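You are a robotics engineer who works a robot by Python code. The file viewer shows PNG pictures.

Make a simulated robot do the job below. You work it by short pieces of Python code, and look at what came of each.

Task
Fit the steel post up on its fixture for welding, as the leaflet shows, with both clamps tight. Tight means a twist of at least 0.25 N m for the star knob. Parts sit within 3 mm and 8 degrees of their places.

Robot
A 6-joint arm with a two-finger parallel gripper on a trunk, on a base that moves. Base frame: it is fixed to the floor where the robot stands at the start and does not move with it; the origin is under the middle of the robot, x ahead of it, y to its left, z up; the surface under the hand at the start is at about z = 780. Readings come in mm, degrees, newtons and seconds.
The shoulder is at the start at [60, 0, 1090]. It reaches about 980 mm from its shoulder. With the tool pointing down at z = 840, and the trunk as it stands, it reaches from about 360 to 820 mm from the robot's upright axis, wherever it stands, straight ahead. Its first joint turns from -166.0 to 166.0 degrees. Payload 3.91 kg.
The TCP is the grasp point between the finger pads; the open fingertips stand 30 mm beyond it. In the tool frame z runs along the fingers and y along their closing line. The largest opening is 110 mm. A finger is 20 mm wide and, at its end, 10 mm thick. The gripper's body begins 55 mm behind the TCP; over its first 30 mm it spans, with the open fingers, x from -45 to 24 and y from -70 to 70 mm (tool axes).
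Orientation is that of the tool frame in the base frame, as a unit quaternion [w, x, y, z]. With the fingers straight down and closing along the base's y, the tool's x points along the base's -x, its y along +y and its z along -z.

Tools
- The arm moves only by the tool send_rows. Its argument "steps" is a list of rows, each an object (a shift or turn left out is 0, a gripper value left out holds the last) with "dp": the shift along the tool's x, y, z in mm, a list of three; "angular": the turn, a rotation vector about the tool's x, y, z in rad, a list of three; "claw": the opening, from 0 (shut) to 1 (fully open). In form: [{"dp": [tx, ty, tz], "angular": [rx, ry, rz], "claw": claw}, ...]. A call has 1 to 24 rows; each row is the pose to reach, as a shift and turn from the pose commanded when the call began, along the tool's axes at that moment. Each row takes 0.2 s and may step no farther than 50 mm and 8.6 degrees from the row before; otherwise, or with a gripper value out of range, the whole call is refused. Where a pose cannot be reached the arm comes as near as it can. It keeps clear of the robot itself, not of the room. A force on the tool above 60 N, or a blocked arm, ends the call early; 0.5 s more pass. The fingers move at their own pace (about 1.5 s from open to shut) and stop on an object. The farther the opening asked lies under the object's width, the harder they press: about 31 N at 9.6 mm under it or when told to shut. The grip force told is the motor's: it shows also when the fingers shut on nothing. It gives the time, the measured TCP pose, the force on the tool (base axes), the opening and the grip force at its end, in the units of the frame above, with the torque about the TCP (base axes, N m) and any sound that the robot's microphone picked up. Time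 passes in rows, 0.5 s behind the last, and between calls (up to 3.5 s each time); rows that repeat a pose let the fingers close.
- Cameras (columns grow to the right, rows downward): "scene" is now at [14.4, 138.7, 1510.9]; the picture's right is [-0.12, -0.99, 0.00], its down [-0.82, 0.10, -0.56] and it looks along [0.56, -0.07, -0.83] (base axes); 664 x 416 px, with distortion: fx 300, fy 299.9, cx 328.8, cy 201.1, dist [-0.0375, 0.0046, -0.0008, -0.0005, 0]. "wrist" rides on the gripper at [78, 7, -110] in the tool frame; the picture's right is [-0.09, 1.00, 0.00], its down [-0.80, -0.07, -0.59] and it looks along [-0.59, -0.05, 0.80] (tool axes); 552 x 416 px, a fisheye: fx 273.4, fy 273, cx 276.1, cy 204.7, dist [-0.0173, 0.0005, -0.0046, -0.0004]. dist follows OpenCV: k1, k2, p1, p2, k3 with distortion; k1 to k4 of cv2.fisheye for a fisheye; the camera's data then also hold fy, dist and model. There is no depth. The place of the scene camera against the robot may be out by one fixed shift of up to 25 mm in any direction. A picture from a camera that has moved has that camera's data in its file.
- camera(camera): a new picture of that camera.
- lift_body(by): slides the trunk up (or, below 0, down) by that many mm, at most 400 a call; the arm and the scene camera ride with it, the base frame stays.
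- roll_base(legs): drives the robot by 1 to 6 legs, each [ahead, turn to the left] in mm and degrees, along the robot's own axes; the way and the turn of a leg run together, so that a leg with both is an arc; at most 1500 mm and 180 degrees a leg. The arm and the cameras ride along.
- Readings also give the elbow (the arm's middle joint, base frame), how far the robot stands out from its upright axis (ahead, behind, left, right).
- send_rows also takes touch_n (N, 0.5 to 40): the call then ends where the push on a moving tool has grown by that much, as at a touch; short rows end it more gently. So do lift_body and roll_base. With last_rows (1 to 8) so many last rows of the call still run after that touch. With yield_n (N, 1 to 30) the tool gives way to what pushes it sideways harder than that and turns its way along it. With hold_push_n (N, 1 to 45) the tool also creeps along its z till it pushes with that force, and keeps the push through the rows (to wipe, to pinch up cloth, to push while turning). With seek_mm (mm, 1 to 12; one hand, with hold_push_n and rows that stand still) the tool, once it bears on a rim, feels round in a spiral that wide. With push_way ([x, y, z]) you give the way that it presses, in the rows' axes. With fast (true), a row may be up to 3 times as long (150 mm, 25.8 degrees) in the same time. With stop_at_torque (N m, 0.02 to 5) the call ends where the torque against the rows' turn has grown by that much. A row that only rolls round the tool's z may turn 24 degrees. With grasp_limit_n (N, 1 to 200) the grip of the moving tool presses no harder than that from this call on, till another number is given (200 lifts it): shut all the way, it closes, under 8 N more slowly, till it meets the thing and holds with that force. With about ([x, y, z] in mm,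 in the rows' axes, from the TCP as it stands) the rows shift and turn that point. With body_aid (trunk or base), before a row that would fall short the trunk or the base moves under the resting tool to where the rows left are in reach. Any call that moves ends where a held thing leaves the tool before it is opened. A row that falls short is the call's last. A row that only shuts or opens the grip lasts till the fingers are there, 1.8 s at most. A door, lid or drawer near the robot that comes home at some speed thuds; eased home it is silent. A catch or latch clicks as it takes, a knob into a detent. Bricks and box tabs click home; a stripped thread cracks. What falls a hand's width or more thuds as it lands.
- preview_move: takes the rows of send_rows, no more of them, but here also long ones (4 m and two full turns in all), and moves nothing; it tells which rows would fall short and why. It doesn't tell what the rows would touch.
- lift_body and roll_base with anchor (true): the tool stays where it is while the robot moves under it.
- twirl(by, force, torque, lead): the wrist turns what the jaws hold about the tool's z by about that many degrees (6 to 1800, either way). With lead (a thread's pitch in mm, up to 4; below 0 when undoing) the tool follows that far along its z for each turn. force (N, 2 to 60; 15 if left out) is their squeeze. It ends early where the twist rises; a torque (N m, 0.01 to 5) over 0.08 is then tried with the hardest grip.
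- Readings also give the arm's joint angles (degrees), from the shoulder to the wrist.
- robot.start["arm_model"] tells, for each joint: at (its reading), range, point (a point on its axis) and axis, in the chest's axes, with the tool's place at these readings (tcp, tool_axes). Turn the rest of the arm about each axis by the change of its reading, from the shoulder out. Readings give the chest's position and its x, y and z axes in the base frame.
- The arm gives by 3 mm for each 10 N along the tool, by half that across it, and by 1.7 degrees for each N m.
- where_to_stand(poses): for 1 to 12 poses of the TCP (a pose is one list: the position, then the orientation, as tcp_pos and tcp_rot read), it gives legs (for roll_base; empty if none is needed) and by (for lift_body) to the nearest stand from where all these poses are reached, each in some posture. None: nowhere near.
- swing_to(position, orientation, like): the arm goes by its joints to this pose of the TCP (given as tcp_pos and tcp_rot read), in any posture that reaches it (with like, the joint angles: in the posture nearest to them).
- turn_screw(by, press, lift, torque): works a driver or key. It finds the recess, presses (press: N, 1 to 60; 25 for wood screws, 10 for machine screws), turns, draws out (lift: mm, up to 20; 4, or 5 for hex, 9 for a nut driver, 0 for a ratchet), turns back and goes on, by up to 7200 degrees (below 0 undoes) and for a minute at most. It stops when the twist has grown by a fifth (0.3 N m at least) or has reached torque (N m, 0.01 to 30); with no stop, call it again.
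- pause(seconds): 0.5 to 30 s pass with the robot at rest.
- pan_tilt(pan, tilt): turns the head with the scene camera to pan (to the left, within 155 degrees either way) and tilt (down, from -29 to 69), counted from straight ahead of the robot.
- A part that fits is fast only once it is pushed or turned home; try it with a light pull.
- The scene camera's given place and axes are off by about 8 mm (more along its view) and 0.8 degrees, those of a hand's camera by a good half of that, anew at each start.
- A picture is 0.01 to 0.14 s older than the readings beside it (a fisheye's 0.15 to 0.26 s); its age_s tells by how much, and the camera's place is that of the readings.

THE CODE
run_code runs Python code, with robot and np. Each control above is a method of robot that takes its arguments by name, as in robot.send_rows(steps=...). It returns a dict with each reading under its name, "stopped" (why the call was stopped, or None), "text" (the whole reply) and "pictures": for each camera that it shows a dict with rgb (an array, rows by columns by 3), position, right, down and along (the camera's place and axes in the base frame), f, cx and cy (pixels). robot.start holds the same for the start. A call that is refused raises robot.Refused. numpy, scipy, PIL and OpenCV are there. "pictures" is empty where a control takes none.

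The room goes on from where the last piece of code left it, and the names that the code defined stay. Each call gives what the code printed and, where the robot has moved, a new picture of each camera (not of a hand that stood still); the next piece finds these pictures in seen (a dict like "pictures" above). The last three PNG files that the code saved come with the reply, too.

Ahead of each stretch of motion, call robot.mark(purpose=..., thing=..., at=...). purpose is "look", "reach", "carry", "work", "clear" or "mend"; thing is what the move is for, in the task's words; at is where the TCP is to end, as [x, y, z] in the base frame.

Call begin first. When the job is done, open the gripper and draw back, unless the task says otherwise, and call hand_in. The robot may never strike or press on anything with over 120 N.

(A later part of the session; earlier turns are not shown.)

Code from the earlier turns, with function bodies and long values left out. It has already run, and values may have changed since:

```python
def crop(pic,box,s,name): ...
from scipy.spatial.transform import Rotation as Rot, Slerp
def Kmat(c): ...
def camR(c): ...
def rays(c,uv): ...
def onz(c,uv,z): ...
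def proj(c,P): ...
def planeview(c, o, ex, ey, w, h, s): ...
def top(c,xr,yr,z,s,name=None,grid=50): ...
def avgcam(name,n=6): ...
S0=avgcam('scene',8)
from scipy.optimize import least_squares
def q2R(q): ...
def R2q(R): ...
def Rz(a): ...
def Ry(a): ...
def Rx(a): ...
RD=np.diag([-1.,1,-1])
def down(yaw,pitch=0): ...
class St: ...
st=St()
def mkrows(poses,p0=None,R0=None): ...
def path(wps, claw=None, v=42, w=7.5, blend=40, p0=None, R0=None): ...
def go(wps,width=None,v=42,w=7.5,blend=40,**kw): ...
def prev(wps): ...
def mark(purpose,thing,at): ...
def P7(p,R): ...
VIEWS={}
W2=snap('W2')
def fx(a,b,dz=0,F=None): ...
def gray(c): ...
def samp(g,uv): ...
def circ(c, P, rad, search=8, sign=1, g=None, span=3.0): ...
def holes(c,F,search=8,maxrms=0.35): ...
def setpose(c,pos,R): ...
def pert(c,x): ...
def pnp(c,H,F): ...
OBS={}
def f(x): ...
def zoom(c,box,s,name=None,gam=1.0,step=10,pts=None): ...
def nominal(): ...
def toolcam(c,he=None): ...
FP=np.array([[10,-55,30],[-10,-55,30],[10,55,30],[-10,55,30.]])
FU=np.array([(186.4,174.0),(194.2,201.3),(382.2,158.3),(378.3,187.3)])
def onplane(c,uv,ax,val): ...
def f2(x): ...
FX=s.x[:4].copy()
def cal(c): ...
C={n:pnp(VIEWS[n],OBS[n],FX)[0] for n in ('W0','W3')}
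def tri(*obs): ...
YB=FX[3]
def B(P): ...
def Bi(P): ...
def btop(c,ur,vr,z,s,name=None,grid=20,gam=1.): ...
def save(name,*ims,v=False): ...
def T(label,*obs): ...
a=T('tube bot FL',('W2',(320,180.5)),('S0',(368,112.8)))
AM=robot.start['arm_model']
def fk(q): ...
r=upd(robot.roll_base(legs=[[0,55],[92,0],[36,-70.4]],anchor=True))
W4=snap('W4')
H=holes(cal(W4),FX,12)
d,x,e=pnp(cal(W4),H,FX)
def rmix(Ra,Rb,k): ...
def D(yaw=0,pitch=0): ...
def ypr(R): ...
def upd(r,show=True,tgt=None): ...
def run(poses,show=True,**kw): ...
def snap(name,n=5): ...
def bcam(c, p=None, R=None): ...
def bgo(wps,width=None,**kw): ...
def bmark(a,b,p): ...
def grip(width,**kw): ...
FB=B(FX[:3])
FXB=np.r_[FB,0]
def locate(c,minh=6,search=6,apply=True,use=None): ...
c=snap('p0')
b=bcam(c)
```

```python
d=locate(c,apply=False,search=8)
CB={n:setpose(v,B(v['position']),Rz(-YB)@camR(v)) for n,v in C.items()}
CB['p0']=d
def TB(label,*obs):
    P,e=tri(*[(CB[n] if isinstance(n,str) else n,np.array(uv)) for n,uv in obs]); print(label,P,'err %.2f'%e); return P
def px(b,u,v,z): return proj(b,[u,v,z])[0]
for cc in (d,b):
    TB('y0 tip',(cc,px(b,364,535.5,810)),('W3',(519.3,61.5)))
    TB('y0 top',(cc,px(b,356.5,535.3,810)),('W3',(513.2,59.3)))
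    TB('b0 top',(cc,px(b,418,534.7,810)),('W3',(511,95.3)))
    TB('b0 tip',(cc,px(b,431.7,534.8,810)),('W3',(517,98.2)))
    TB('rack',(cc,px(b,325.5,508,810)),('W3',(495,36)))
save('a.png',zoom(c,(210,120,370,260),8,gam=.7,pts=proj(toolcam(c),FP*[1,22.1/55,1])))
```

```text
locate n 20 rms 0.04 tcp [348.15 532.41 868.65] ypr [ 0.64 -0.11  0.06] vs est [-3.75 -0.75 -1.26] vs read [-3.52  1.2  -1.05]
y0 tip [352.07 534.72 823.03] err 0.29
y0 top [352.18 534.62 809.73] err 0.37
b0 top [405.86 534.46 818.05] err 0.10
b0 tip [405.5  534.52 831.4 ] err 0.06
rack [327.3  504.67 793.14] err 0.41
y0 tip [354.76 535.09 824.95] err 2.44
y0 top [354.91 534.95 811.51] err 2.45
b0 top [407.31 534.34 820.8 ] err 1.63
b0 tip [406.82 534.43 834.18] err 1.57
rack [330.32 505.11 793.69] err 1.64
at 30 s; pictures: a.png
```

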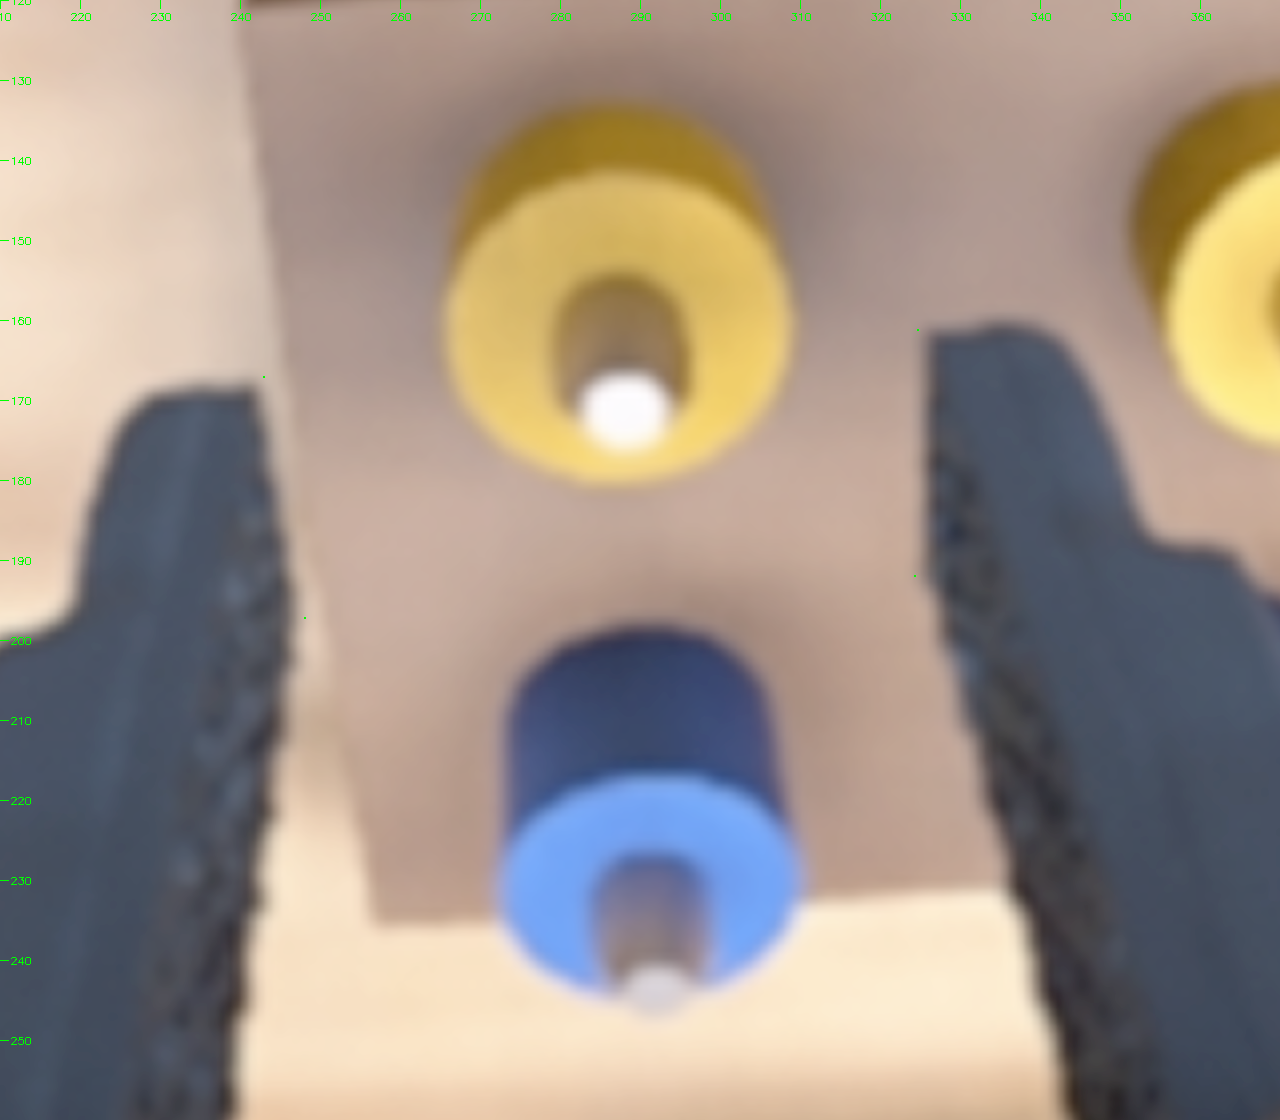

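```python
FU2=np.array([(241.8,168.2),(246.8,196.5),(325.6,161.3),(325.7,191.5)])
def f2(x): return np.r_[f(x[:28]),(proj(toolcam(W2,x[4:10]),FP*[x[29]/10,(55.05+x[28])/55,1])-FU).ravel(),(proj(toolcam(W2,x[4:10]),FP*[x[29]/10,(22.05+x[28])/55,1])-FU2).ravel()]
s=least_squares(f2,np.r_[FX,np.zeros(24),0,10]); print(s.x[:4],s.x[4:10],s.x[28:],s.fun[-16:])
FX=s.x[:4].copy(); HE=s.x[4:10].copy(); YB=FX[3]; FB=B(FX[:3]); FXB=np.r_[FB,0]; print(FB,toolcam(W2)['position'])
C={n:pnp(VIEWS[n],OBS[n],FX)[0] for n in ('W0','W3')}; C['W2']=cal(W2); C['S0']=S0c=pnp(S0,OBS['S0'],FX)[0]
CB={n:setpose(v,B(v['position']),Rz(-YB)@camR(v)) for n,v in C.items()}
d=locate(c,search=8); CB['p0']=d
y0=TB('y0 top',(d,px(b,356.5,535.3,810)),('W3',(513.2,59.3)))
b0=TB('b0 top',(d,px(b,418,534.7,810)),('W3',(511,95.3)))
ZY=y0[2]; ZB=b0[2]
PINS=[onz(d,[px(b,u,v,810)],ZY)[0] for u,v in [(356.5,535.3),(356.8,595.8),(357.2,656.4),(411.5,655.8)]]
print(np.array(PINS))
st.off=st.p-st.mp; print(B(st.off))
```

```text
[497.73  86.31 823.96 -15.44] [-5.07 -6.35  5.18  0.07  0.22  0.12] [1.18 9.8 ] [-0.24 -0.42  0.19 -0.28 -0.11  0.49  0.1   0.26 -0.09 -0.29  0.06  0.35
  0.22  0.25 -0.21 -0.4 ]
[456.77 215.74 823.96] [  80.14    1.66 -102.25]
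locate n 20 rms 0.04 tcp [347.6  533.82 868.74] ypr [ 0.83 -0.13  0.02] vs est [-2.73 -0.38 -1.17] vs read [-2.51  1.57 -0.96]
y0 top [350.1  536.02 812.29] err 0.37
b0 top [403.79 535.86 820.63] err 0.11
[[350.22 536.07 812.29]
 [350.07 596.27 812.29]
 [350.03 656.64 812.29]
 [404.14 656.53 812.29]]
[-2.51  1.57 -0.96]
at 30 s; pictures: none, as the robot has not moved
```

```python
_upd=upd
def upd(r,show=True,tgt=None):
    r=dict(r); r['raw_pos']=r['tcp_pos']; r['tcp_pos']=np.array(r['tcp_pos'])+st.off
    return _upd(r,show,tgt)
def loc(name,k=0.5,**kw):
    c=snap(name); d=locate(c,**kw); CB[name]=d
    if kw.get('apply',True): st.off=st.off+k*(c['vp']-c['tp'])
    return c,d
def F(a,b,z): return FB+np.array([a,b,z],float)
ZG=829.7
P=PINS[0]
bgo([([P[0],P[1],850],D(0)),([P[0],P[1],ZG],D(0))],v=25)
grip(0)
c=snap('g0')
h=F(50,-50,0)
bmark('carry','yellow pin',h+[0,0,33.5])
bgo([([P[0],P[1],ZG+30],None),([P[0]+10,P[1]-30,935],None),([h[0]-8,h[1]+25,935],None),(h+[0,0,60],None)],blend=30)
c,d=loc('h0')
save('a.png',zoom(VIEWS['g0'],(230,130,340,240),6,gam=.7),zoom(c,(230,110,340,240),6,gam=.7))
```

```text
t 31.4 bench [350.56 536.61 828.84] ypr [ 0.04 -0.24 -0.08] F [ 0.27 -0.24 -0.3 ] M [-0.02 -0.03  0.01] w 44.2 g 0.0 stop None err [ 0.34  0.54 -0.86]
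t 32.2 bench [351.61 536.17 830.74] ypr [ 0.04 -0.24 -0.08] F [-0.35 -0.62  1.1 ] M [0.03 0.03 0.  ] w 27.0 g 31.1 stop None 
   ['mean force: [-0.41, -0.53, 0.43]']
t 35.8 bench [504.48 164.25 884.84] ypr [ 0.04 -0.24 -0.08] F [-0.22 -1.1  -0.5 ] M [-0.03 -0.02 -0.01] w 27.0 g 31.1 stop None err [-2.3  -1.49  0.88]
locate n 18 rms 0.07 tcp [505.3  163.91 883.82] ypr [-0.01 -0.13  0.06] vs est [-0.78 -1.38 -0.41] vs read [ 0.82 -0.34 -1.02]
at 36 s; pictures: scene, wrist, a.png
```

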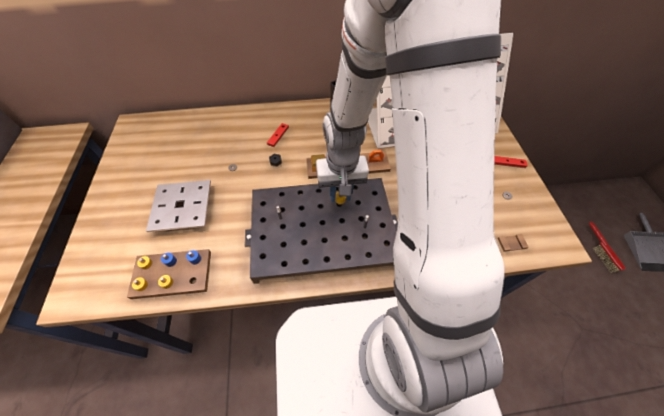

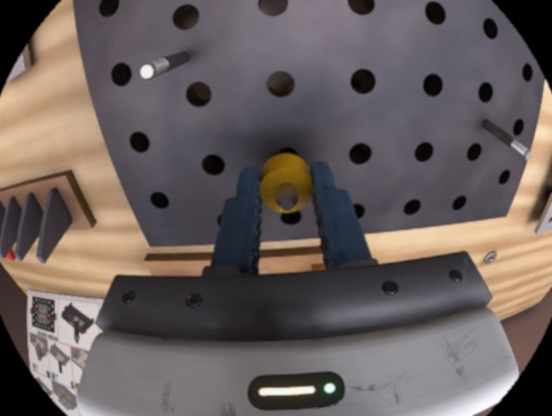

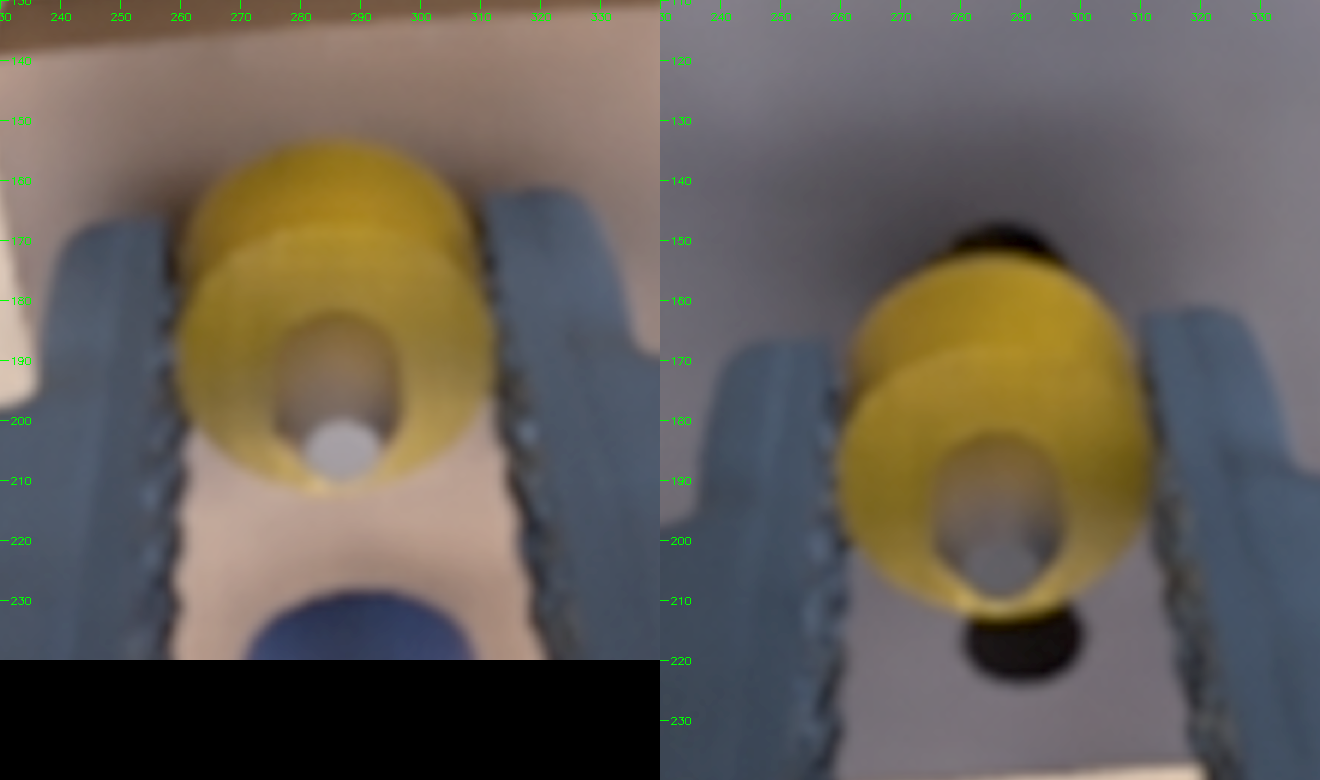

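```python
def ring(P,r,n=60):
    t=np.linspace(0,2*np.pi,n,endpoint=False); return np.array(P,float)+np.c_[r*np.cos(t),r*np.sin(t),0*t]
t=toolcam(c)
print(onplane(t,[(286.8,205)],2,4.1), onplane(t,[(285,167.3),(287,213)],2,17.4), onplane(t,[(285,151.8)],2,33.5))
locate(VIEWS['g0'],apply=False)
pts=proj(t,np.r_[ring([0,0,17.4],14),ring([0,0,33.5],14),ring([0,0,4.1],3.2,20)])
save('a.png',zoom(c,(230,120,340,240),8,gam=.7,pts=np.r_[pts,proj(d,ring(h,8))]))
```

```text
[[1.3  0.22 4.1 ]] [[ 14.82   0.69  17.4 ]
 [-14.12  -0.2   17.4 ]] [[15.72  1.26 33.5 ]]
locate n 11 rms 0.05 tcp [350.88 536.37 829.84] ypr [-0.   -0.06  0.08] vs est [0.56 0.14 0.4 ] vs read [-0.73  0.19 -0.89]
at 36 s; pictures: a.png
```

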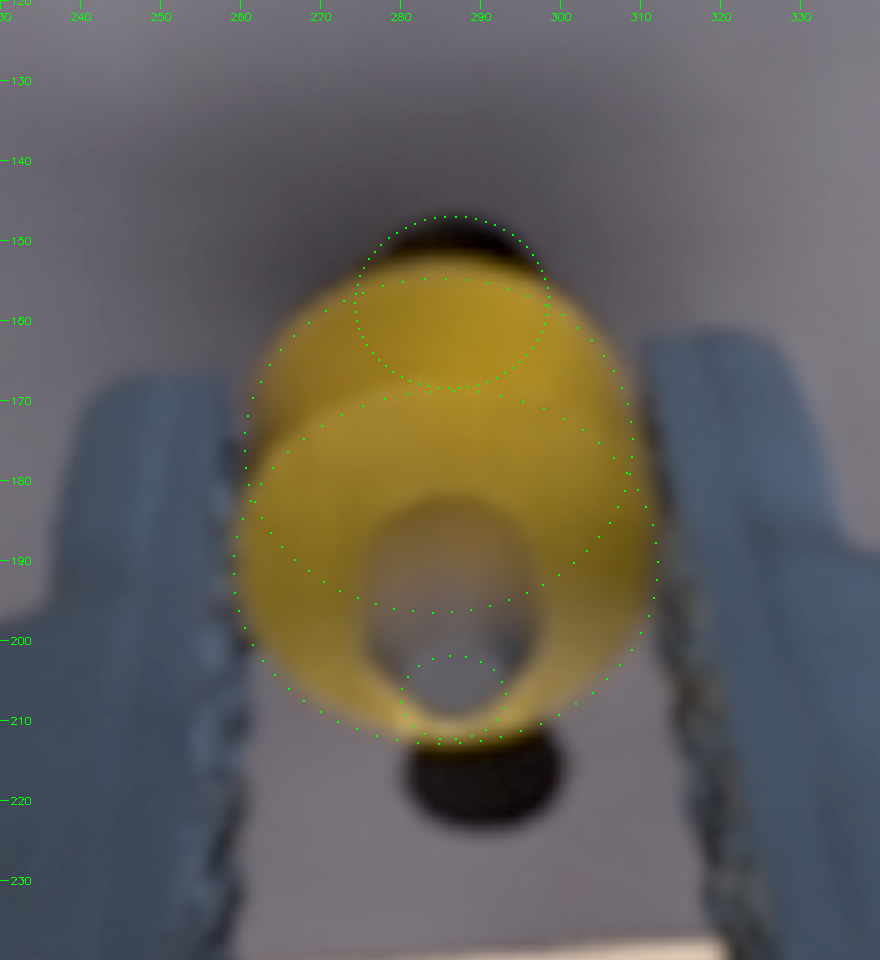

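```python
def lower(p,R=None,touch=8,step=5,lead=4,**kw):
    # first row lines up over the target, the rest go straight down
    p=np.array(p,float); R=st.R if R is None else R; z0=B(st.p)[2]-lead
    n=max(1,int(np.ceil((z0-p[2])/step)))
    poses=[(Bi([p[0],p[1],z]),R,None) for z in np.linspace(z0,p[2],n+1)]
    return run(poses,touch_n=touch,**kw)
r=lower(h+[0.8,0,31],D(0))
c,d=loc('i0',apply=False)
```

```text
t 37.4 bench [507.84 166.56 854.63] ypr [ 0.04 -0.24 -0.08] F [-0.8  -0.12 -0.2 ] M [0.   0.02 0.03] w 27.0 g 31.0 stop None err [ 0.26  0.82 -0.33]
locate n 16 rms 0.07 tcp [507.97 165.63 859.52] ypr [-0.01 -0.21  0.05] vs est [ 0.32 -0.36  4.66] vs read [ 0.13 -0.93  4.89]
at 37 s; pictures: scene, wrist
```

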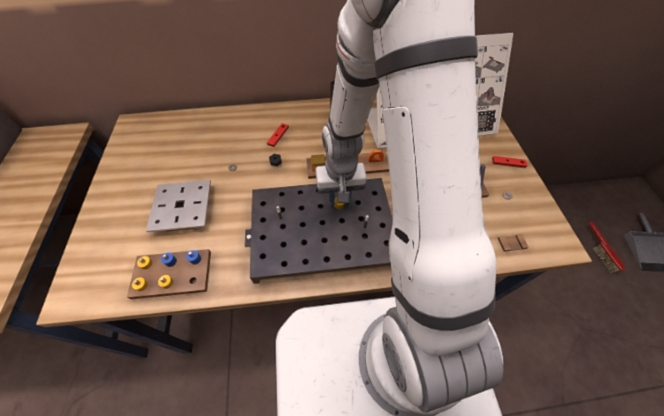

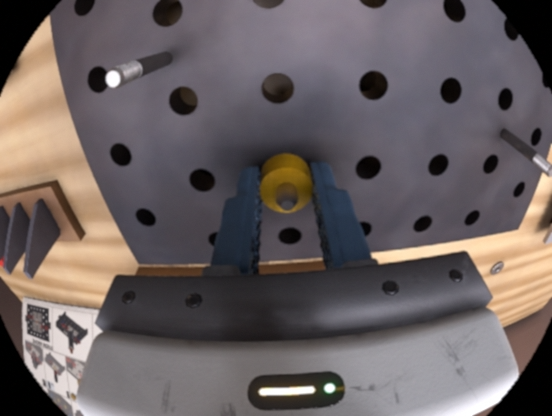

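```python
c,d=loc('i0b',apply=False)
print(c['age_s'],B(c['position']),B(VIEWS['i0']['position']), B(st.r['raw_pos']), B(st.off))
t=toolcam(c)
save('a.png',zoom(c,(230,120,340,240),8,gam=.7,pts=np.r_[pts,proj(d,ring(h,14,120))]))
print(robot.pause(seconds=0.5)['text'])
```

```text
locate n 16 rms 0.07 tcp [507.97 165.63 859.53] ypr [-0.01 -0.21  0.05] vs est [ 0.32 -0.36  4.66] vs read [ 0.13 -0.93  4.9 ]
0.218 [431.95 171.42 966.7 ] [431.95 171.42 966.7 ] [509.93 165.16 856.1 ] [-2.1   1.4  -1.47]
time_s: 37.9
tcp_pos: [535.5, 23.4, 856.1]
tcp_rot: [0.002, 0.134, 0.991, -0.001]
force: [0.1, 0.5, 1.9]
mean force: [-0.06, 0.18, 1.35]
moment: [0.02, -0.03, -0.01]
width: 27.0
grasp_force: 30.9
joint angles: [-8.8, 33.1, 0.0, 129.9, -0.3, 16.8, 9.2]
elbow: [391.8, 40.0, 1405.2]
trunk travel left (down, up): [-515.0, 95.0]
robot x, y, heading: [84.9, 87.5, -15.4]
stands out: [499.0, 260.0, 263.0, 263.0]
chest position: [85.6, 84.4, 1089.9]
chest axes: [[0.9643, -0.2649, -0.0001], [0.2649, 0.9643, 0.0], [0.0001, 0.0, 1.0]]
head pan, tilt: [-7.1, 55.6]
at 38 s; pictures: scene, wrist, a.png
```

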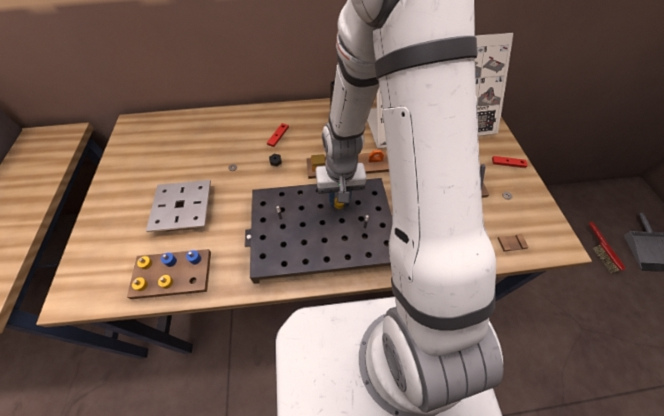

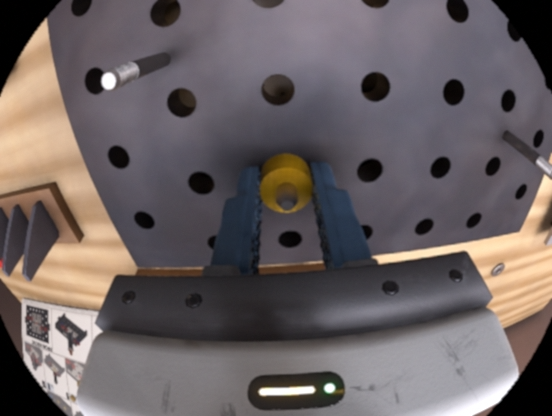

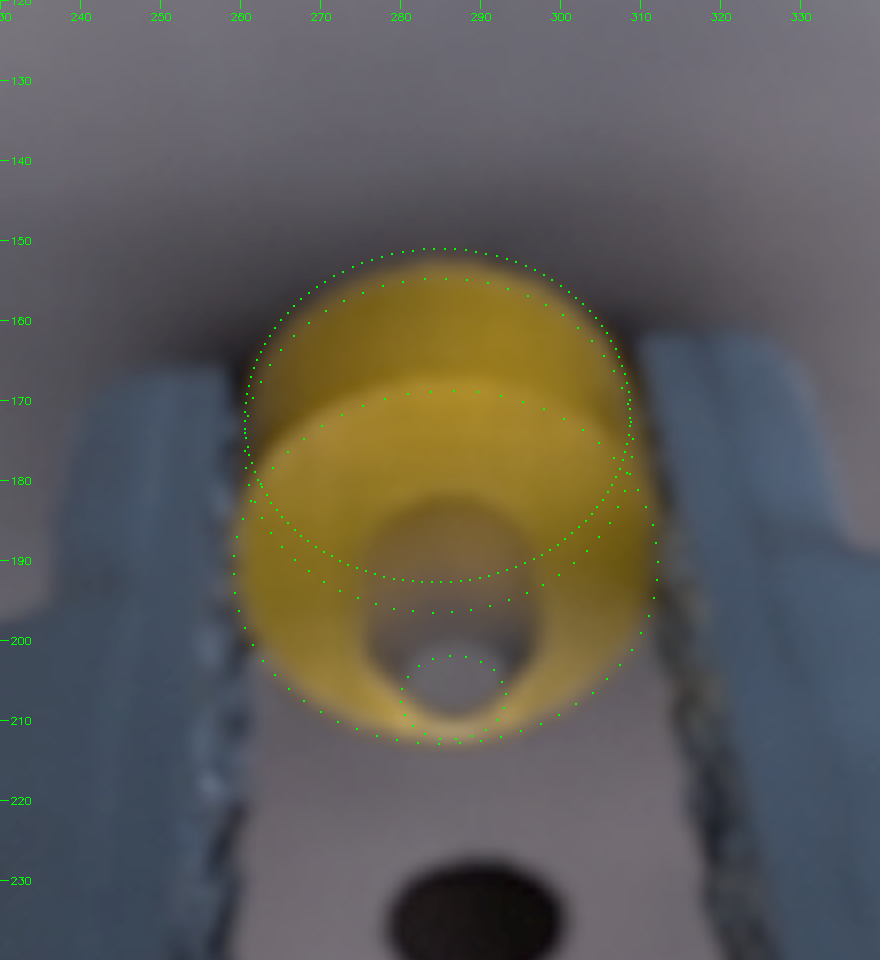

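```python
c,d=loc('i0c',apply=False)
save('a.png',zoom(c,(230,120,340,240),8,gam=.7,pts=np.r_[proj(d,ring(h,14,120)),proj(d,ring(h+[0,0,16],14,120))]))
```

```text
locate n 16 rms 0.07 tcp [507.87 165.56 856.42] ypr [ 0.01 -0.16  0.08] vs est [ 0.21 -0.42  1.55] vs read [ 0.03 -0.99  1.79]
at 38 s; pictures: a.png
```

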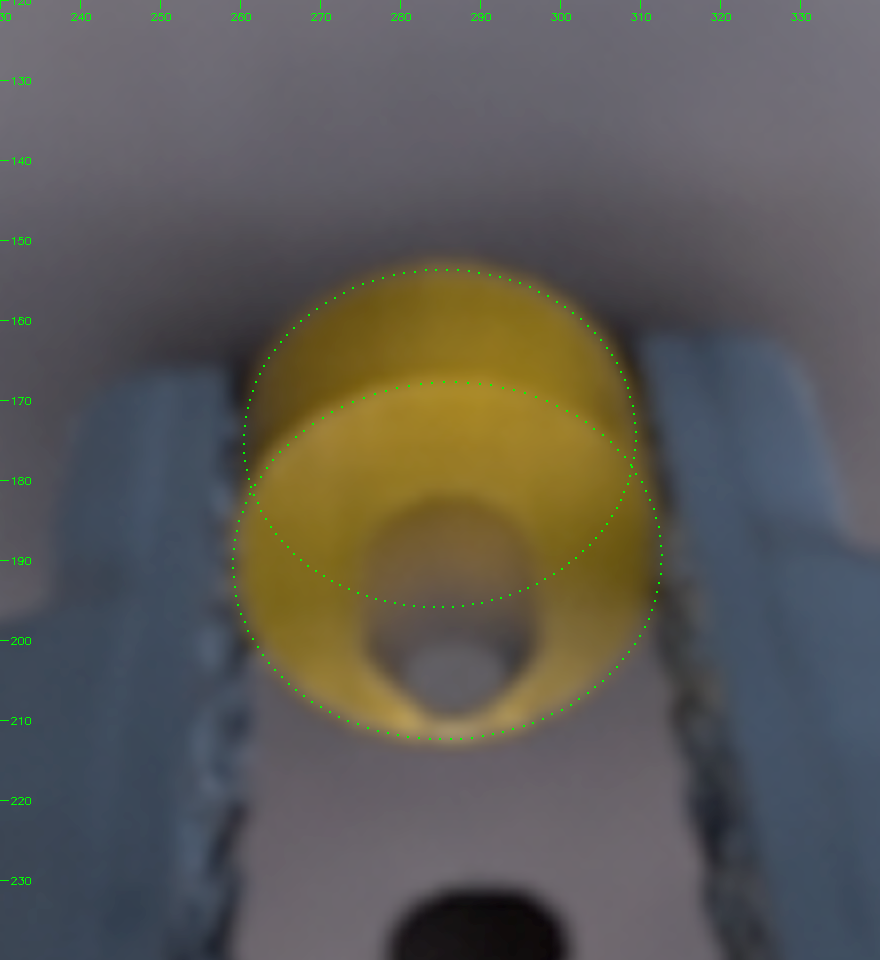

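```python
def settle():
    p,R=st.p.copy(),st.R.copy(); r=upd(robot.pause(seconds=0.5),False); st.p,st.R=p,R
    st.f=B(r['mean force']); print('  mean F',st.f); return r
def fix(name,**kw):
    settle(); return loc(name,**kw)
def here(): return B(st.p)
def pick_pin(P,name,thing,yaw=0,zg=ZG,w=44):
    p=here(); bmark('reach',thing,[P[0],P[1],zg])
    u=np.r_[(P-p)[:2],0]; u/=np.linalg.norm(u)
    bgo([([p[0],p[1],895],None),(np.r_[p[:2],925]+u*35,None),(np.r_[P[:2],925]-u*50,D(yaw)),([P[0],P[1],890],None),([P[0],P[1],zg+38],None)],w,blend=30)
    fix('p'+name)
    bgo([([P[0],P[1],zg+22],D(yaw)),([P[0],P[1],zg],D(yaw))],v=25)
    r=grip(0); assert 24<r['width']<30
    c,d=loc('g'+name,apply=False)
    return D(yaw).T@(Bi(P)-c['vp'])   # pin in tool axes
def place_pin(h,o,name,thing,yaw=0,zg=ZG):
    p=here(); dz=zg-796.2; bmark('carry',thing,h+[0,0,dz])
    u=np.r_[(h-p)[:2],0]; u/=np.linalg.norm(u); zc=908+dz
    q=h-B(D(yaw)@[o[0],0,0])
    bgo([([p[0],p[1],zg+50],None),(np.r_[p[:2],zc]+u*50,None),(np.r_[q[:2],zc]-u*20,D(yaw)),(q+[0,0,dz+55],None),(q+[0,0,dz+25],None)],blend=30)
    fix('h'+name)
    r=lower(q+[0,0,dz-2.5],D(yaw),touch=6)
    c,d=fix('i'+name,apply=False); print('height over seat',B(c['vp'])[2]-h[2]-dz)
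    return B(c['vp'])[2]-h[2]-dz
def release(thing,w):
    bmark('clear',thing,here()); return grip(w)
st.p,st.R=c['vp'].copy(),c['vR'].copy()
release('yellow pin',44)
o=pick_pin(PINS[1],'1','yellow pin'); print(o)
e=place_pin(F(50,50,0),o,'1','yellow pin')
```

```text
t 38.6 bench [507.93 166.58 854.43] ypr [ 0.04 -0.24 -0.08] F [-0.23 -1.41  0.2 ] M [-0.03  0.06  0.02] w 44.0 g 0.1 stop None 
   ['mean force: [0.01, 0.62, 0.41]']
t 42.1 bench [351.27 599.18 864.23] ypr [-0.18  0.07 -0.36] F [-0.1  -0.03 -0.1 ] M [-0.02  0.01  0.02] w 44.0 g 0.0 stop None err [ 1.2   2.92 -3.47]
  mean F [-0.2   0.27  0.49]
locate n 14 rms 0.04 tcp [350.71 598.68 866.03] ypr [ 0.01  0.24 -0.19] vs est [ 0.27  1.54 -0.62] vs read [-0.77 -0.14  1.71]
t 43.6 bench [350.44 596.6  829.48] ypr [-0.07  0.07 -0.36] F [-0.37  0.21  0.4 ] M [0.02 0.01 0.02] w 44.0 g 0.1 stop None err [ 0.37  0.34 -0.22]
t 44.6 bench [350.59 596.44 829.48] ypr [-0.07  0.08 -0.24] F [ 0.1   0.03 -0.1 ] M [ 0.04 -0.03 -0.01] w 27.0 g 31.0 stop None 
   ['mean force: [0.09, 0.15, 0.02]']
locate n 9 rms 0.04 tcp [350.87 595.89 829.14] ypr [ 0.01  0.19 -0.22] vs est [ 0.69 -0.48 -0.49] vs read [ 0.28 -0.55 -0.34]
[ 0.8   0.38 16.85]
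t 47.8 bench [503.81 267.15 881.18] ypr [-0.07 -0.26 -0.2 ] F [ 0.14  0.25 -0.3 ] M [0.01 0.02 0.  ] w 27.0 g 31.3 stop None err [-3.76  1.41 -1.28]
  mean F [-0.29 -0.55 -1.12]
locate n 17 rms 0.09 tcp [505.58 265.7  881.29] ypr [ 0.02 -0.16 -0.02] vs est [-0.86 -0.46 -0.79] vs read [ 1.99 -1.5  -0.29]
t 50.0 bench [508.62 265.38 856.24] ypr [0.04 0.13 0.1 ] F [-2.65  3.21  1.1 ] M [ 0.1   0.11 -0.01] w 27.0 g 30.8 stop None err [ 1.05 -0.36  1.27]
  mean F [-3.54  3.39  1.05]
locate n 18 rms 0.08 tcp [508.39 265.01 856.29] ypr [-0.04  0.24  0.32] vs est [ 0.51 -0.62  0.95] vs read [-0.32 -0.39  0.06]
height over seat -1.1699078598308006
at 51 s; pictures: scene, wrist
```

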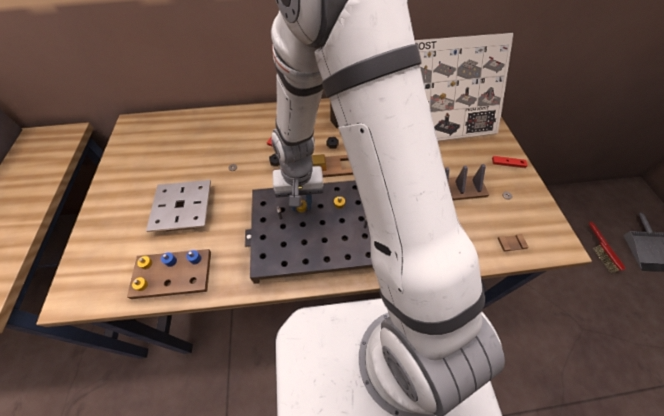

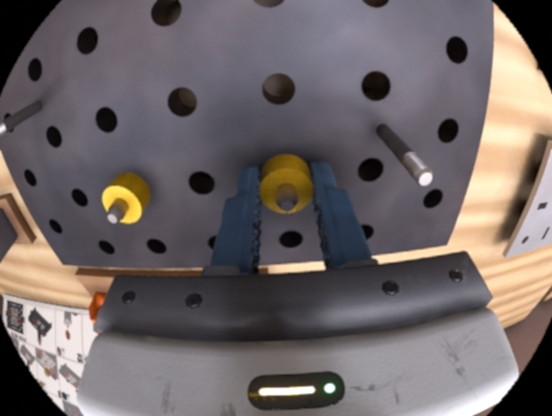

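```python
release('yellow pin',44)
bmark('clear','yellow pin',here()+[0,0,45])
tg=(st.p+[0,0,45],st.R.copy()); upd(robot.lift_body(by=45),True,tg)
def pick_pin(P,name,thing,yaw=0,zg=ZG,w=44):
    p=here(); bmark('reach',thing,[P[0],P[1],zg])
    u=np.r_[(P-p)[:2],0]; u/=np.linalg.norm(u)
    bgo([([p[0],p[1],max(895,p[2]+12)],None),(np.r_[p[:2],925]+u*30,None),(np.r_[P[:2],925]-u*50,D(yaw)),([P[0],P[1],892],None),([P[0],P[1],zg+40],None)],w,blend=30)
    fix('p'+name)
    bgo([([P[0],P[1],zg+22],D(yaw)),([P[0],P[1],zg],D(yaw))],v=25)
    r=grip(0); assert 24<r['width']<30
    c,d=loc('g'+name,apply=False)
    return D(yaw).T@(Bi(P)-c['vp'])
o=pick_pin(PINS[2],'2','yellow pin'); print(o)
assert abs(o[0])<3
e=place_pin(F(-50,-50,0),o,'2','yellow pin')
```

```text
t 51.8 bench [508.91 265.46 855.84] ypr [-0.07  0.24  0.08] F [-0.27  0.24  0.3 ] M [-0.   -0.02  0.03] w 43.8 g 0.1 stop None 
   ['mean force: [-0.4, 0.01, -0.07]']
t 52.9 bench [509.33 265.06 899.84] ypr [-0.07  0.26  0.2 ] F [-0.23  0.46  0.  ] M [ 0.    0.02 -0.04] w 43.8 g 0.0 stop None err [ 1.44 -0.57 -0.51]
t 56.0 bench [351.   657.15 870.14] ypr [-0.07  0.24  0.08] F [-0.45  0.5  -1.3 ] M [ 0.02  0.01 -0.02] w 43.8 g 0.1 stop None err [0.97 0.51 0.44]
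  mean F [-0.27  0.1   0.24]
locate n 10 rms 0.06 tcp [350.95 658.2  870.67] ypr [-0.17  0.4   0.26] vs est [0.63 1.41 0.84] vs read [-0.2   1.22  0.44]
t 57.6 bench [350.57 654.45 830.55] ypr [-0.18 -0.21  0.14] F [ 0.05 -0.19  0.2 ] M [-0.02 -0.01  0.  ] w 43.8 g 0.0 stop None err [ 0.54 -2.19  0.85]
t 58.6 bench [351.29 654.86 829.95] ypr [-0.07 -0.26 -0.2 ] F [0.08 2.72 0.3 ] M [ 0.06 -0.    0.03] w 26.9 g 31.0 stop None 
   ['mean force: [0.66, 1.37, -0.25]']
locate n 6 rms 0.04 tcp [349.23 656.69 830.8 ] ypr [-0.13 -0.12 -0.1 ] vs est [-0.95  0.7   0.85] vs read [-2.05  1.83  0.85]
[-0.79 -0.05 18.51]
t 62.5 bench [407.71 166.34 884.35] ypr [ 0.04 -0.24 -0.08] F [ 0.58  0.16 -1.5 ] M [-0.01 -0.    0.02] w 26.9 g 31.7 stop None err [1.73 0.61 1.89]
  mean F [ 0.34  0.32 -0.93]
locate n 18 rms 0.07 tcp [407.43 164.93 884.5 ] ypr [-0.05 -0.3   0.01] vs est [ 0.93 -0.99  1.47] vs read [-0.24 -1.2   0.65]
t 65.2 bench [404.42 165.59 857.98] ypr [ 0.27 -0.36 -0.07] F [ 1.92 -0.2   0.8 ] M [-0.02 -0.06  0.02] w 26.9 g 30.4 stop stopped in row 7: the force on the tool changed by as much as was asked; the commanded pose now lies on the row's line, as far along as the tool got 
   ["stopped in row 7: the force on the tool changed by as much as was asked; the commanded pose now lies on the row's line, as far along as the tool got"]
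  mean F [ 2.39 -0.7   1.49]
locate n 18 rms 0.07 tcp [406.06 165.51 856.89] ypr [ 0.26 -0.35  0.14] vs est [ 1.64 -0.08 -1.08] vs read [ 1.67 -0.18 -1.08]
height over seat -0.5668248553304238
at 66 s; pictures: scene, wrist
```

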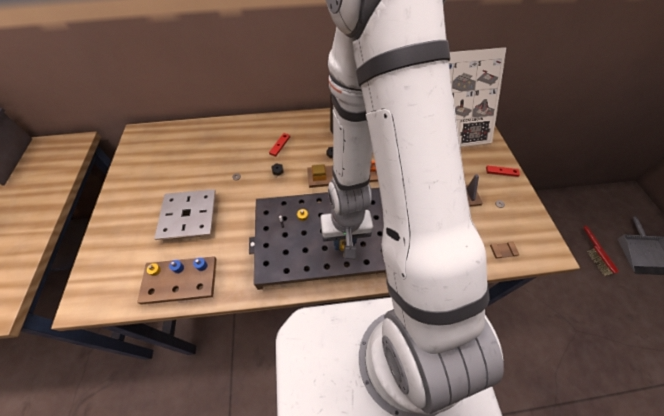

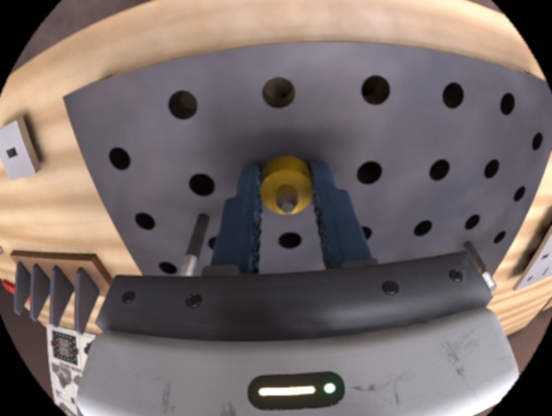

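```python
st.p,st.R=VIEWS['i2']['vp'].copy(),VIEWS['i2']['vR'].copy()
release('yellow pin',44)
o=pick_pin(PINS[3],'3','yellow pin'); print(o)
assert abs(o[0])<3
e=place_pin(F(-50,50,0),o,'3','yellow pin')
```

```text
t 66.5 bench [404.91 166.46 856.88] ypr [ 0.27  0.11 -0.02] F [ 0.03 -0.1  -0.1 ] M [ 0.01 -0.02 -0.02] w 44.0 g 0.0 stop None 
   ['mean force: [0.6, -0.52, 0.13]']
t 70.2 bench [401.39 656.1  865.98] ypr [ 0.27  0.65 -0.32] F [0.23 0.68 0.2 ] M [-0.   -0.02  0.01] w 44.0 g 0.1 stop None err [-2.75 -0.43 -3.72]
  mean F [-0.19 -0.07 -0.33]
locate n 7 rms 0.07 tcp [402.44 657.19 865.77] ypr [ 0.17  0.6  -0.33] vs est [-0.87  0.79 -2.81] vs read [ 0.93  1.16 -0.31]
t 71.9 bench [407.12 656.37 829.32] ypr [-0.43  0.    0.  ] F [-0.72 -1.13  0.2 ] M [ 0.   -0.01  0.02] w 44.0 g 0.1 stop None err [ 2.99 -0.16 -0.38]
t 72.8 bench [407.01 656.03 829.52] ypr [-0.43  0.    0.  ] F [ 0.5  -0.69 -0.6 ] M [-0.01  0.02  0.03] w 27.0 g 31.3 stop None 
   ['mean force: [0.05, -0.11, -0.02]']
locate n 5 rms 0.02 tcp [404.2 656.  829.9] ypr [-0.12  0.11  0.13] vs est [-0.84 -0.48  0.31] vs read [-2.81 -0.03  0.37]
[ 0.06  0.53 17.6 ]
t 76.3 bench [406.64 265.32 884.62] ypr [-0.43  0.    0.  ] F [-0.06  0.6  -0.5 ] M [ 0.02 -0.    0.02] w 27.0 g 30.8 stop None err [-0.19 -0.41  2.16]
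  mean F [-0.14  0.09 -0.81]
locate n 17 rms 0.09 tcp [405.12 264.96 883.85] ypr [-0.27  0.06  0.13] vs est [-1.66 -0.65  0.74] vs read [-1.53 -0.36 -0.97]
t 78.8 bench [408.18 265.47 855.84] ypr [ 0.16 -0.36 -0.07] F [-0.4   0.31 -0.7 ] M [ 0.03  0.01 -0.05] w 27.0 g 31.1 stop stopped in row 6: the force on the tool changed by as much as was asked; the commanded pose now lies on the row's line, as far along as the tool got 
   ["stopped in row 6: the force on the tool changed by as much as was asked; the commanded pose now lies on the row's line, as far along as the tool got"]
  mean F [-0.34 -0.19  0.43]
locate n 17 rms 0.07 tcp [407.92 265.29 856.41] ypr [ 0.22 -0.41  0.07] vs est [-0.26 -0.18  0.57] vs read [-0.26 -0.18  0.57]
height over seat -1.0519792242030235
at 79 s; pictures: scene, wrist
```

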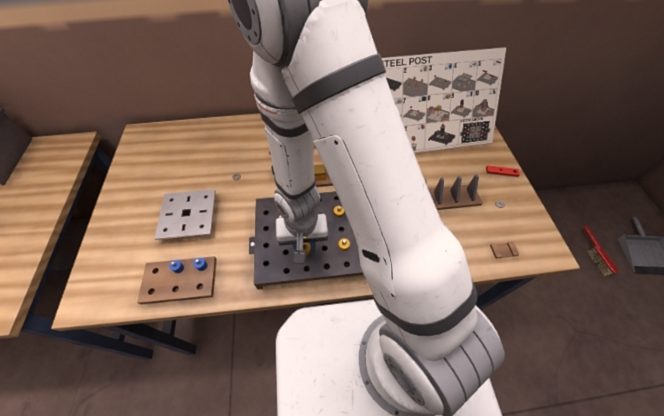

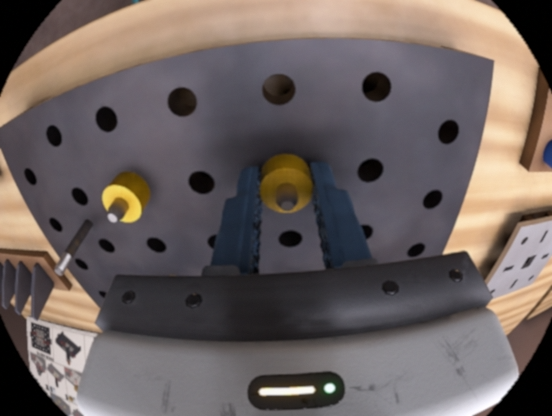

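```python
st.p,st.R=VIEWS['i3']['vp'].copy(),VIEWS['i3']['vR'].copy()
release('yellow pin',44)
o=pick_pin(np.array([404.0,596.2,ZB]),'4','blue pin',yaw=-35,zg=834); print(o)
assert abs(o[0])<3
e=place_pin(F(25,150,0),o,'4','blue pin',yaw=-35,zg=834)
```

```text
t 80.0 bench [408.25 265.59 855.54] ypr [ 0.16 -0.36 -0.07] F [ 0.78 -0.2   0.  ] M [-0.01 -0.03  0.01] w 43.9 g 0.0 stop None 
   ['mean force: [-0.02, -0.02, 0.4]']
t 82.9 bench [405.05 597.11 874.44] ypr [-35.23  -0.3   -0.37] F [ 0.   0.  -0.1] M [ 0.03 -0.01  0.01] w 43.9 g 0.0 stop None err [1.05 0.91 0.44]
  mean F [-0.12  0.07 -0.31]
locate n 5 rms 0.06 tcp [403.85 601.29 876.59] ypr [-35.02  -0.51   0.23] vs est [-0.47  4.82  2.46] vs read [-0.12  3.65  3.75]
t 84.6 bench [404.07 597.02 835.02] ypr [-35.12   0.05   0.1 ] F [ 0.22 -1.18 -0.2 ] M [-0.03  0.03 -0.03] w 43.9 g 0.1 stop None err [0.07 0.82 1.02]
t 85.4 bench [404.17 596.63 835.42] ypr [-35.12   0.     0.  ] F [-0.4  -0.42  2.5 ] M [ 0.04 -0.02  0.  ] w 26.9 g 31.0 stop None 
   ['mean force: [0.11, -0.16, 0.37]']
locate n 3 rms 0.00 tcp [404.43 597.77 835.06] ypr [-35.06   0.01   0.32] vs est [0.41 1.32 0.76] vs read [ 0.26  1.14 -0.35]
[-0.55 -1.53 14.44]
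t 88.1 bench [481.53 366.94 888.52] ypr [-35.12   0.05   0.1 ] F [ 0.29  0.08 -1.8 ] M [ 0.02 -0.   -0.02] w 26.8 g 30.5 stop None err [0.21 0.89 1.75]
  mean F [ 0.14  0.05 -1.8 ]
locate n 17 rms 0.07 tcp [482.59 366.23 887.47] ypr [-35.05   0.08   0.25] vs est [ 1.21 -0.09  0.18] vs read [ 0.84 -0.67 -1.05]
t 90.5 bench [482.54 367.49 862.29] ypr [-35.23  -0.2   -0.41] F [ 0.27 -0.24 -0.4 ] M [ 0.   -0.01  0.01] w 26.8 g 31.1 stop stopped in row 6: the force on the tool changed by as much as was asked; the commanded pose now lies on the row's line, as far along as the tool got 
   ["stopped in row 6: the force on the tool changed by as much as was asked; the commanded pose now lies on the row's line, as far along as the tool got"]
  mean F [ 1.1  -0.1  -1.76]
locate n 14 rms 0.08 tcp [481.65 365.89 861.57] ypr [-35.07  -0.24  -0.15] vs est [-0.88 -1.6  -0.73] vs read [-0.73 -1.77 -0.83]
height over seat -0.19578957969997646
at 91 s; pictures: scene, wrist
```

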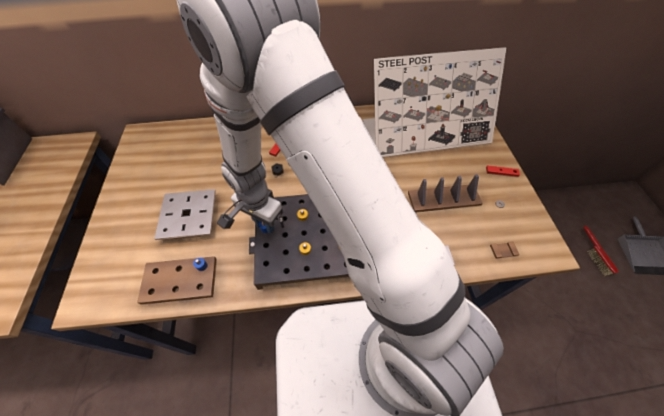

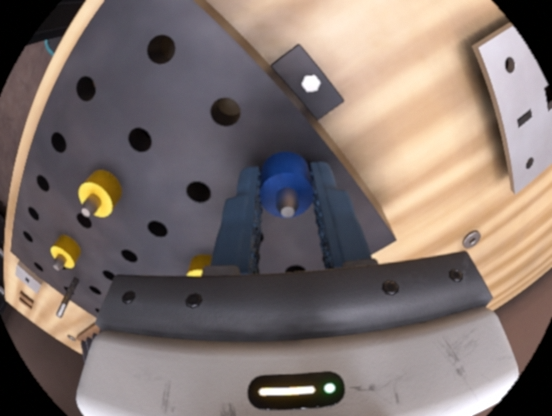

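```python
def loc(name,k=0.4,**kw):
    c=snap(name)
    try: d=locate(c,**kw)
    except Exception as ex:
        print('no fix',type(ex).__name__); c['H']=[]; c['vp'],c['vR']=st.p.copy(),st.R.copy(); d=bcam(c)
    CB[name]=d
    if len(c['H'])>=8: st.off=st.off+k*(c['vp']-c['tp'])
    return c,d
def adopt(name): st.p,st.R=VIEWS[name]['vp'].copy(),VIEWS[name]['vR'].copy()
adopt('i4')
release('blue pin',42)
o=pick_pin(np.array([404.0,535.9,ZB]),'5','blue pin',yaw=0,zg=834,w=42); print(o)
assert abs(o[0])<3
e=place_pin(F(-25,-150,0),o,'5','blue pin',yaw=35,zg=834)
```

```text
t 91.8 bench [481.18 368.26 861.79] ypr [-35.12   0.16  -0.46] F [-0.55  0.47 -0.3 ] M [ 0.02 -0.05  0.05] w 41.8 g 0.0 stop None 
   ['mean force: [0.63, -0.77, -0.38]']
t 94.5 bench [405.12 537.31 874.49] ypr [ 0.16  0.1  -0.13] F [ 0.16 -0.58 -0.6 ] M [-0.02 -0.04 -0.01] w 41.8 g 0.0 stop None err [1.12 1.41 0.49]
  mean F [-0.29 -0.03  0.13]
locate n 10 rms 0.07 tcp [405.31 536.03 873.28] ypr [0.27 0.23 0.01] vs est [ 0.98 -0.3  -0.87] vs read [ 0.04 -1.12 -1.21]
t 96.2 bench [401.87 536.68 833.11] ypr [ 0.16  0.21 -0.14] F [ 0.2  -0.36  0.  ] M [-0.03  0.01  0.01] w 41.8 g 0.0 stop None err [-2.13  0.78 -0.89]
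t 97.0 bench [402.04 536.42 834.01] ypr [-0.18  0.21 -0.14] F [0.39 0.11 0.1 ] M [-0.01  0.03  0.  ] w 27.1 g 30.6 stop None 
   ['mean force: [0.31, 0.01, 0.27]']
locate n 8 rms 0.16 tcp [401.8  535.9  834.54] ypr [-0.12  0.27 -0.02] vs est [-1.57 -0.23  0.81] vs read [-0.25 -0.52  0.53]
[-2.2  -0.   13.91]
t 100.8 bench [426.77  64.08 888.02] ypr [34.9   0.25 -0.07] F [-0.89 -0.14 -2.6 ] M [ 0.02 -0.01  0.02] w 27.1 g 31.1 stop None err [-3.2  -0.4   1.26]
  mean F [-0.39  0.45 -1.42]
locate n 11 rms 0.04 tcp [427.51  63.   886.27] ypr [35.    0.17  0.12] vs est [-1.5  -1.36 -0.87] vs read [ 0.82 -1.37 -2.05]
t 102.8 bench [430.21  65.01 875.6 ] ypr [35.03 -0.07 -0.25] F [ 0.5   0.45 -2.  ] M [ 0.01 -0.02  0.03] w 27.1 g 30.9 stop stopped in row 5: the force on the tool changed by as much as was asked; the commanded pose now lies on the row's line, as far along as the tool got 
   ["stopped in row 5: the force on the tool changed by as much as was asked; the commanded pose now lies on the row's line, as far along as the tool got"]
  mean F [ 0.13 -0.4  -1.34]
locate n 10 rms 0.06 tcp [429.89  65.07 874.55] ypr [34.98 -0.11 -0.19] vs est [-0.32  0.06 -1.05] vs read [-0.13  0.11 -0.95]
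height over seat 12.784229245209076
at 103 s; pictures: scene, wrist
```

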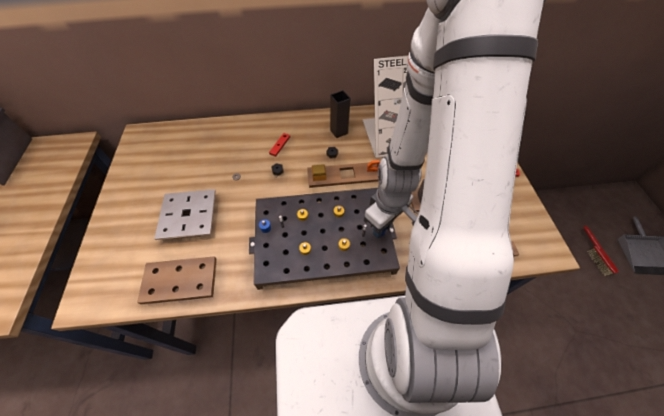

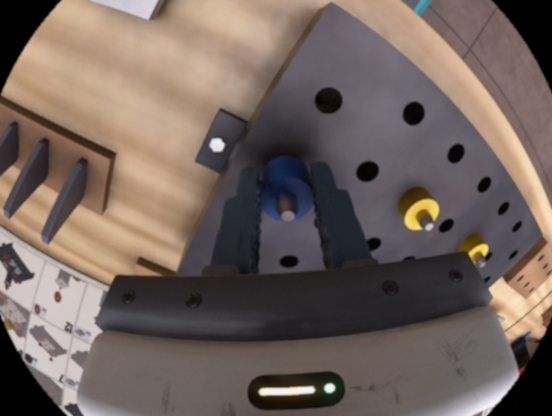

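```python
h=F(-25,-150,0)
ims=[]
for n,hh in (('g5',np.array([404,535.9,796.2])),('i5',h+[0,0,12.3]),('i4',F(25,150,0))):
    ims.append(zoom(VIEWS[n],(250,135,325,235),7,gam=.55,pts=proj(CB[n],np.r_[ring(hh,14),ring(hh+[0,0,24],14),ring(hh+[0,0,37.3],3.2,20)])))
save('a.png',*ims)
```

```text
at 103 s; pictures: a.png
```

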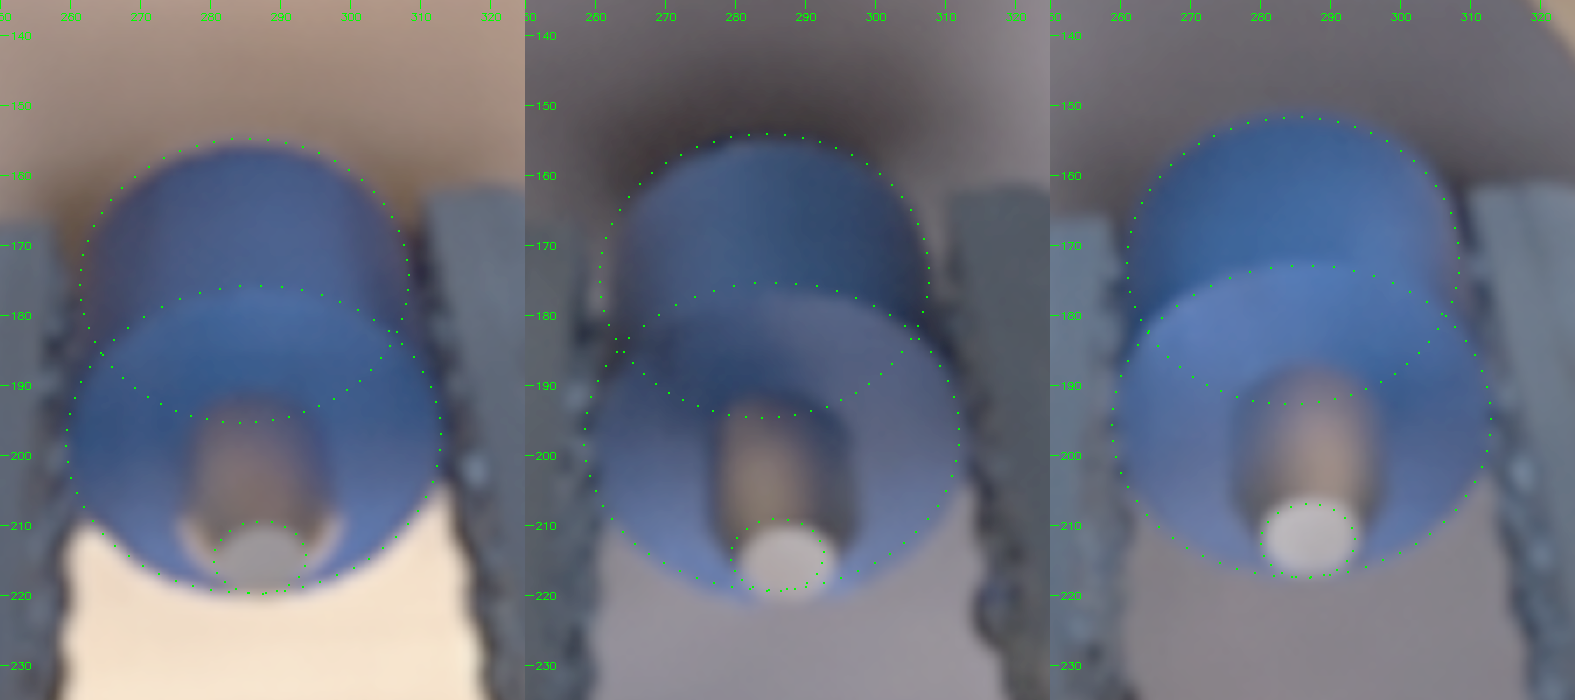

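```python
adopt('i5')
q=here()+B(D(35)@[0.6,-0.3,0]); q[2]=h[2]+35.5
lower(q,D(35),touch=10,lead=1,step=4)
c,d=fix('i5b'); print(here()[2]-h[2]-38.3)
```

```text
t 104.6 bench [431.21  65.03 860.52] ypr [35.01  0.25 -0.07] F [ 1.19 -5.07  4.  ] M [-0.24 -0.08  0.01] w 27.1 g 30.9 stop None err [1.63 0.55 1.06]
  mean F [ 0.44 -3.27  3.27]
locate n 9 rms 0.04 tcp [429.73  64.76 861.29] ypr [34.91  0.18  0.01] vs est [-0.33  0.11  1.51] vs read [-1.47 -0.28  0.77]
-0.9738884917456261
at 105 s; pictures: scene, wrist
```

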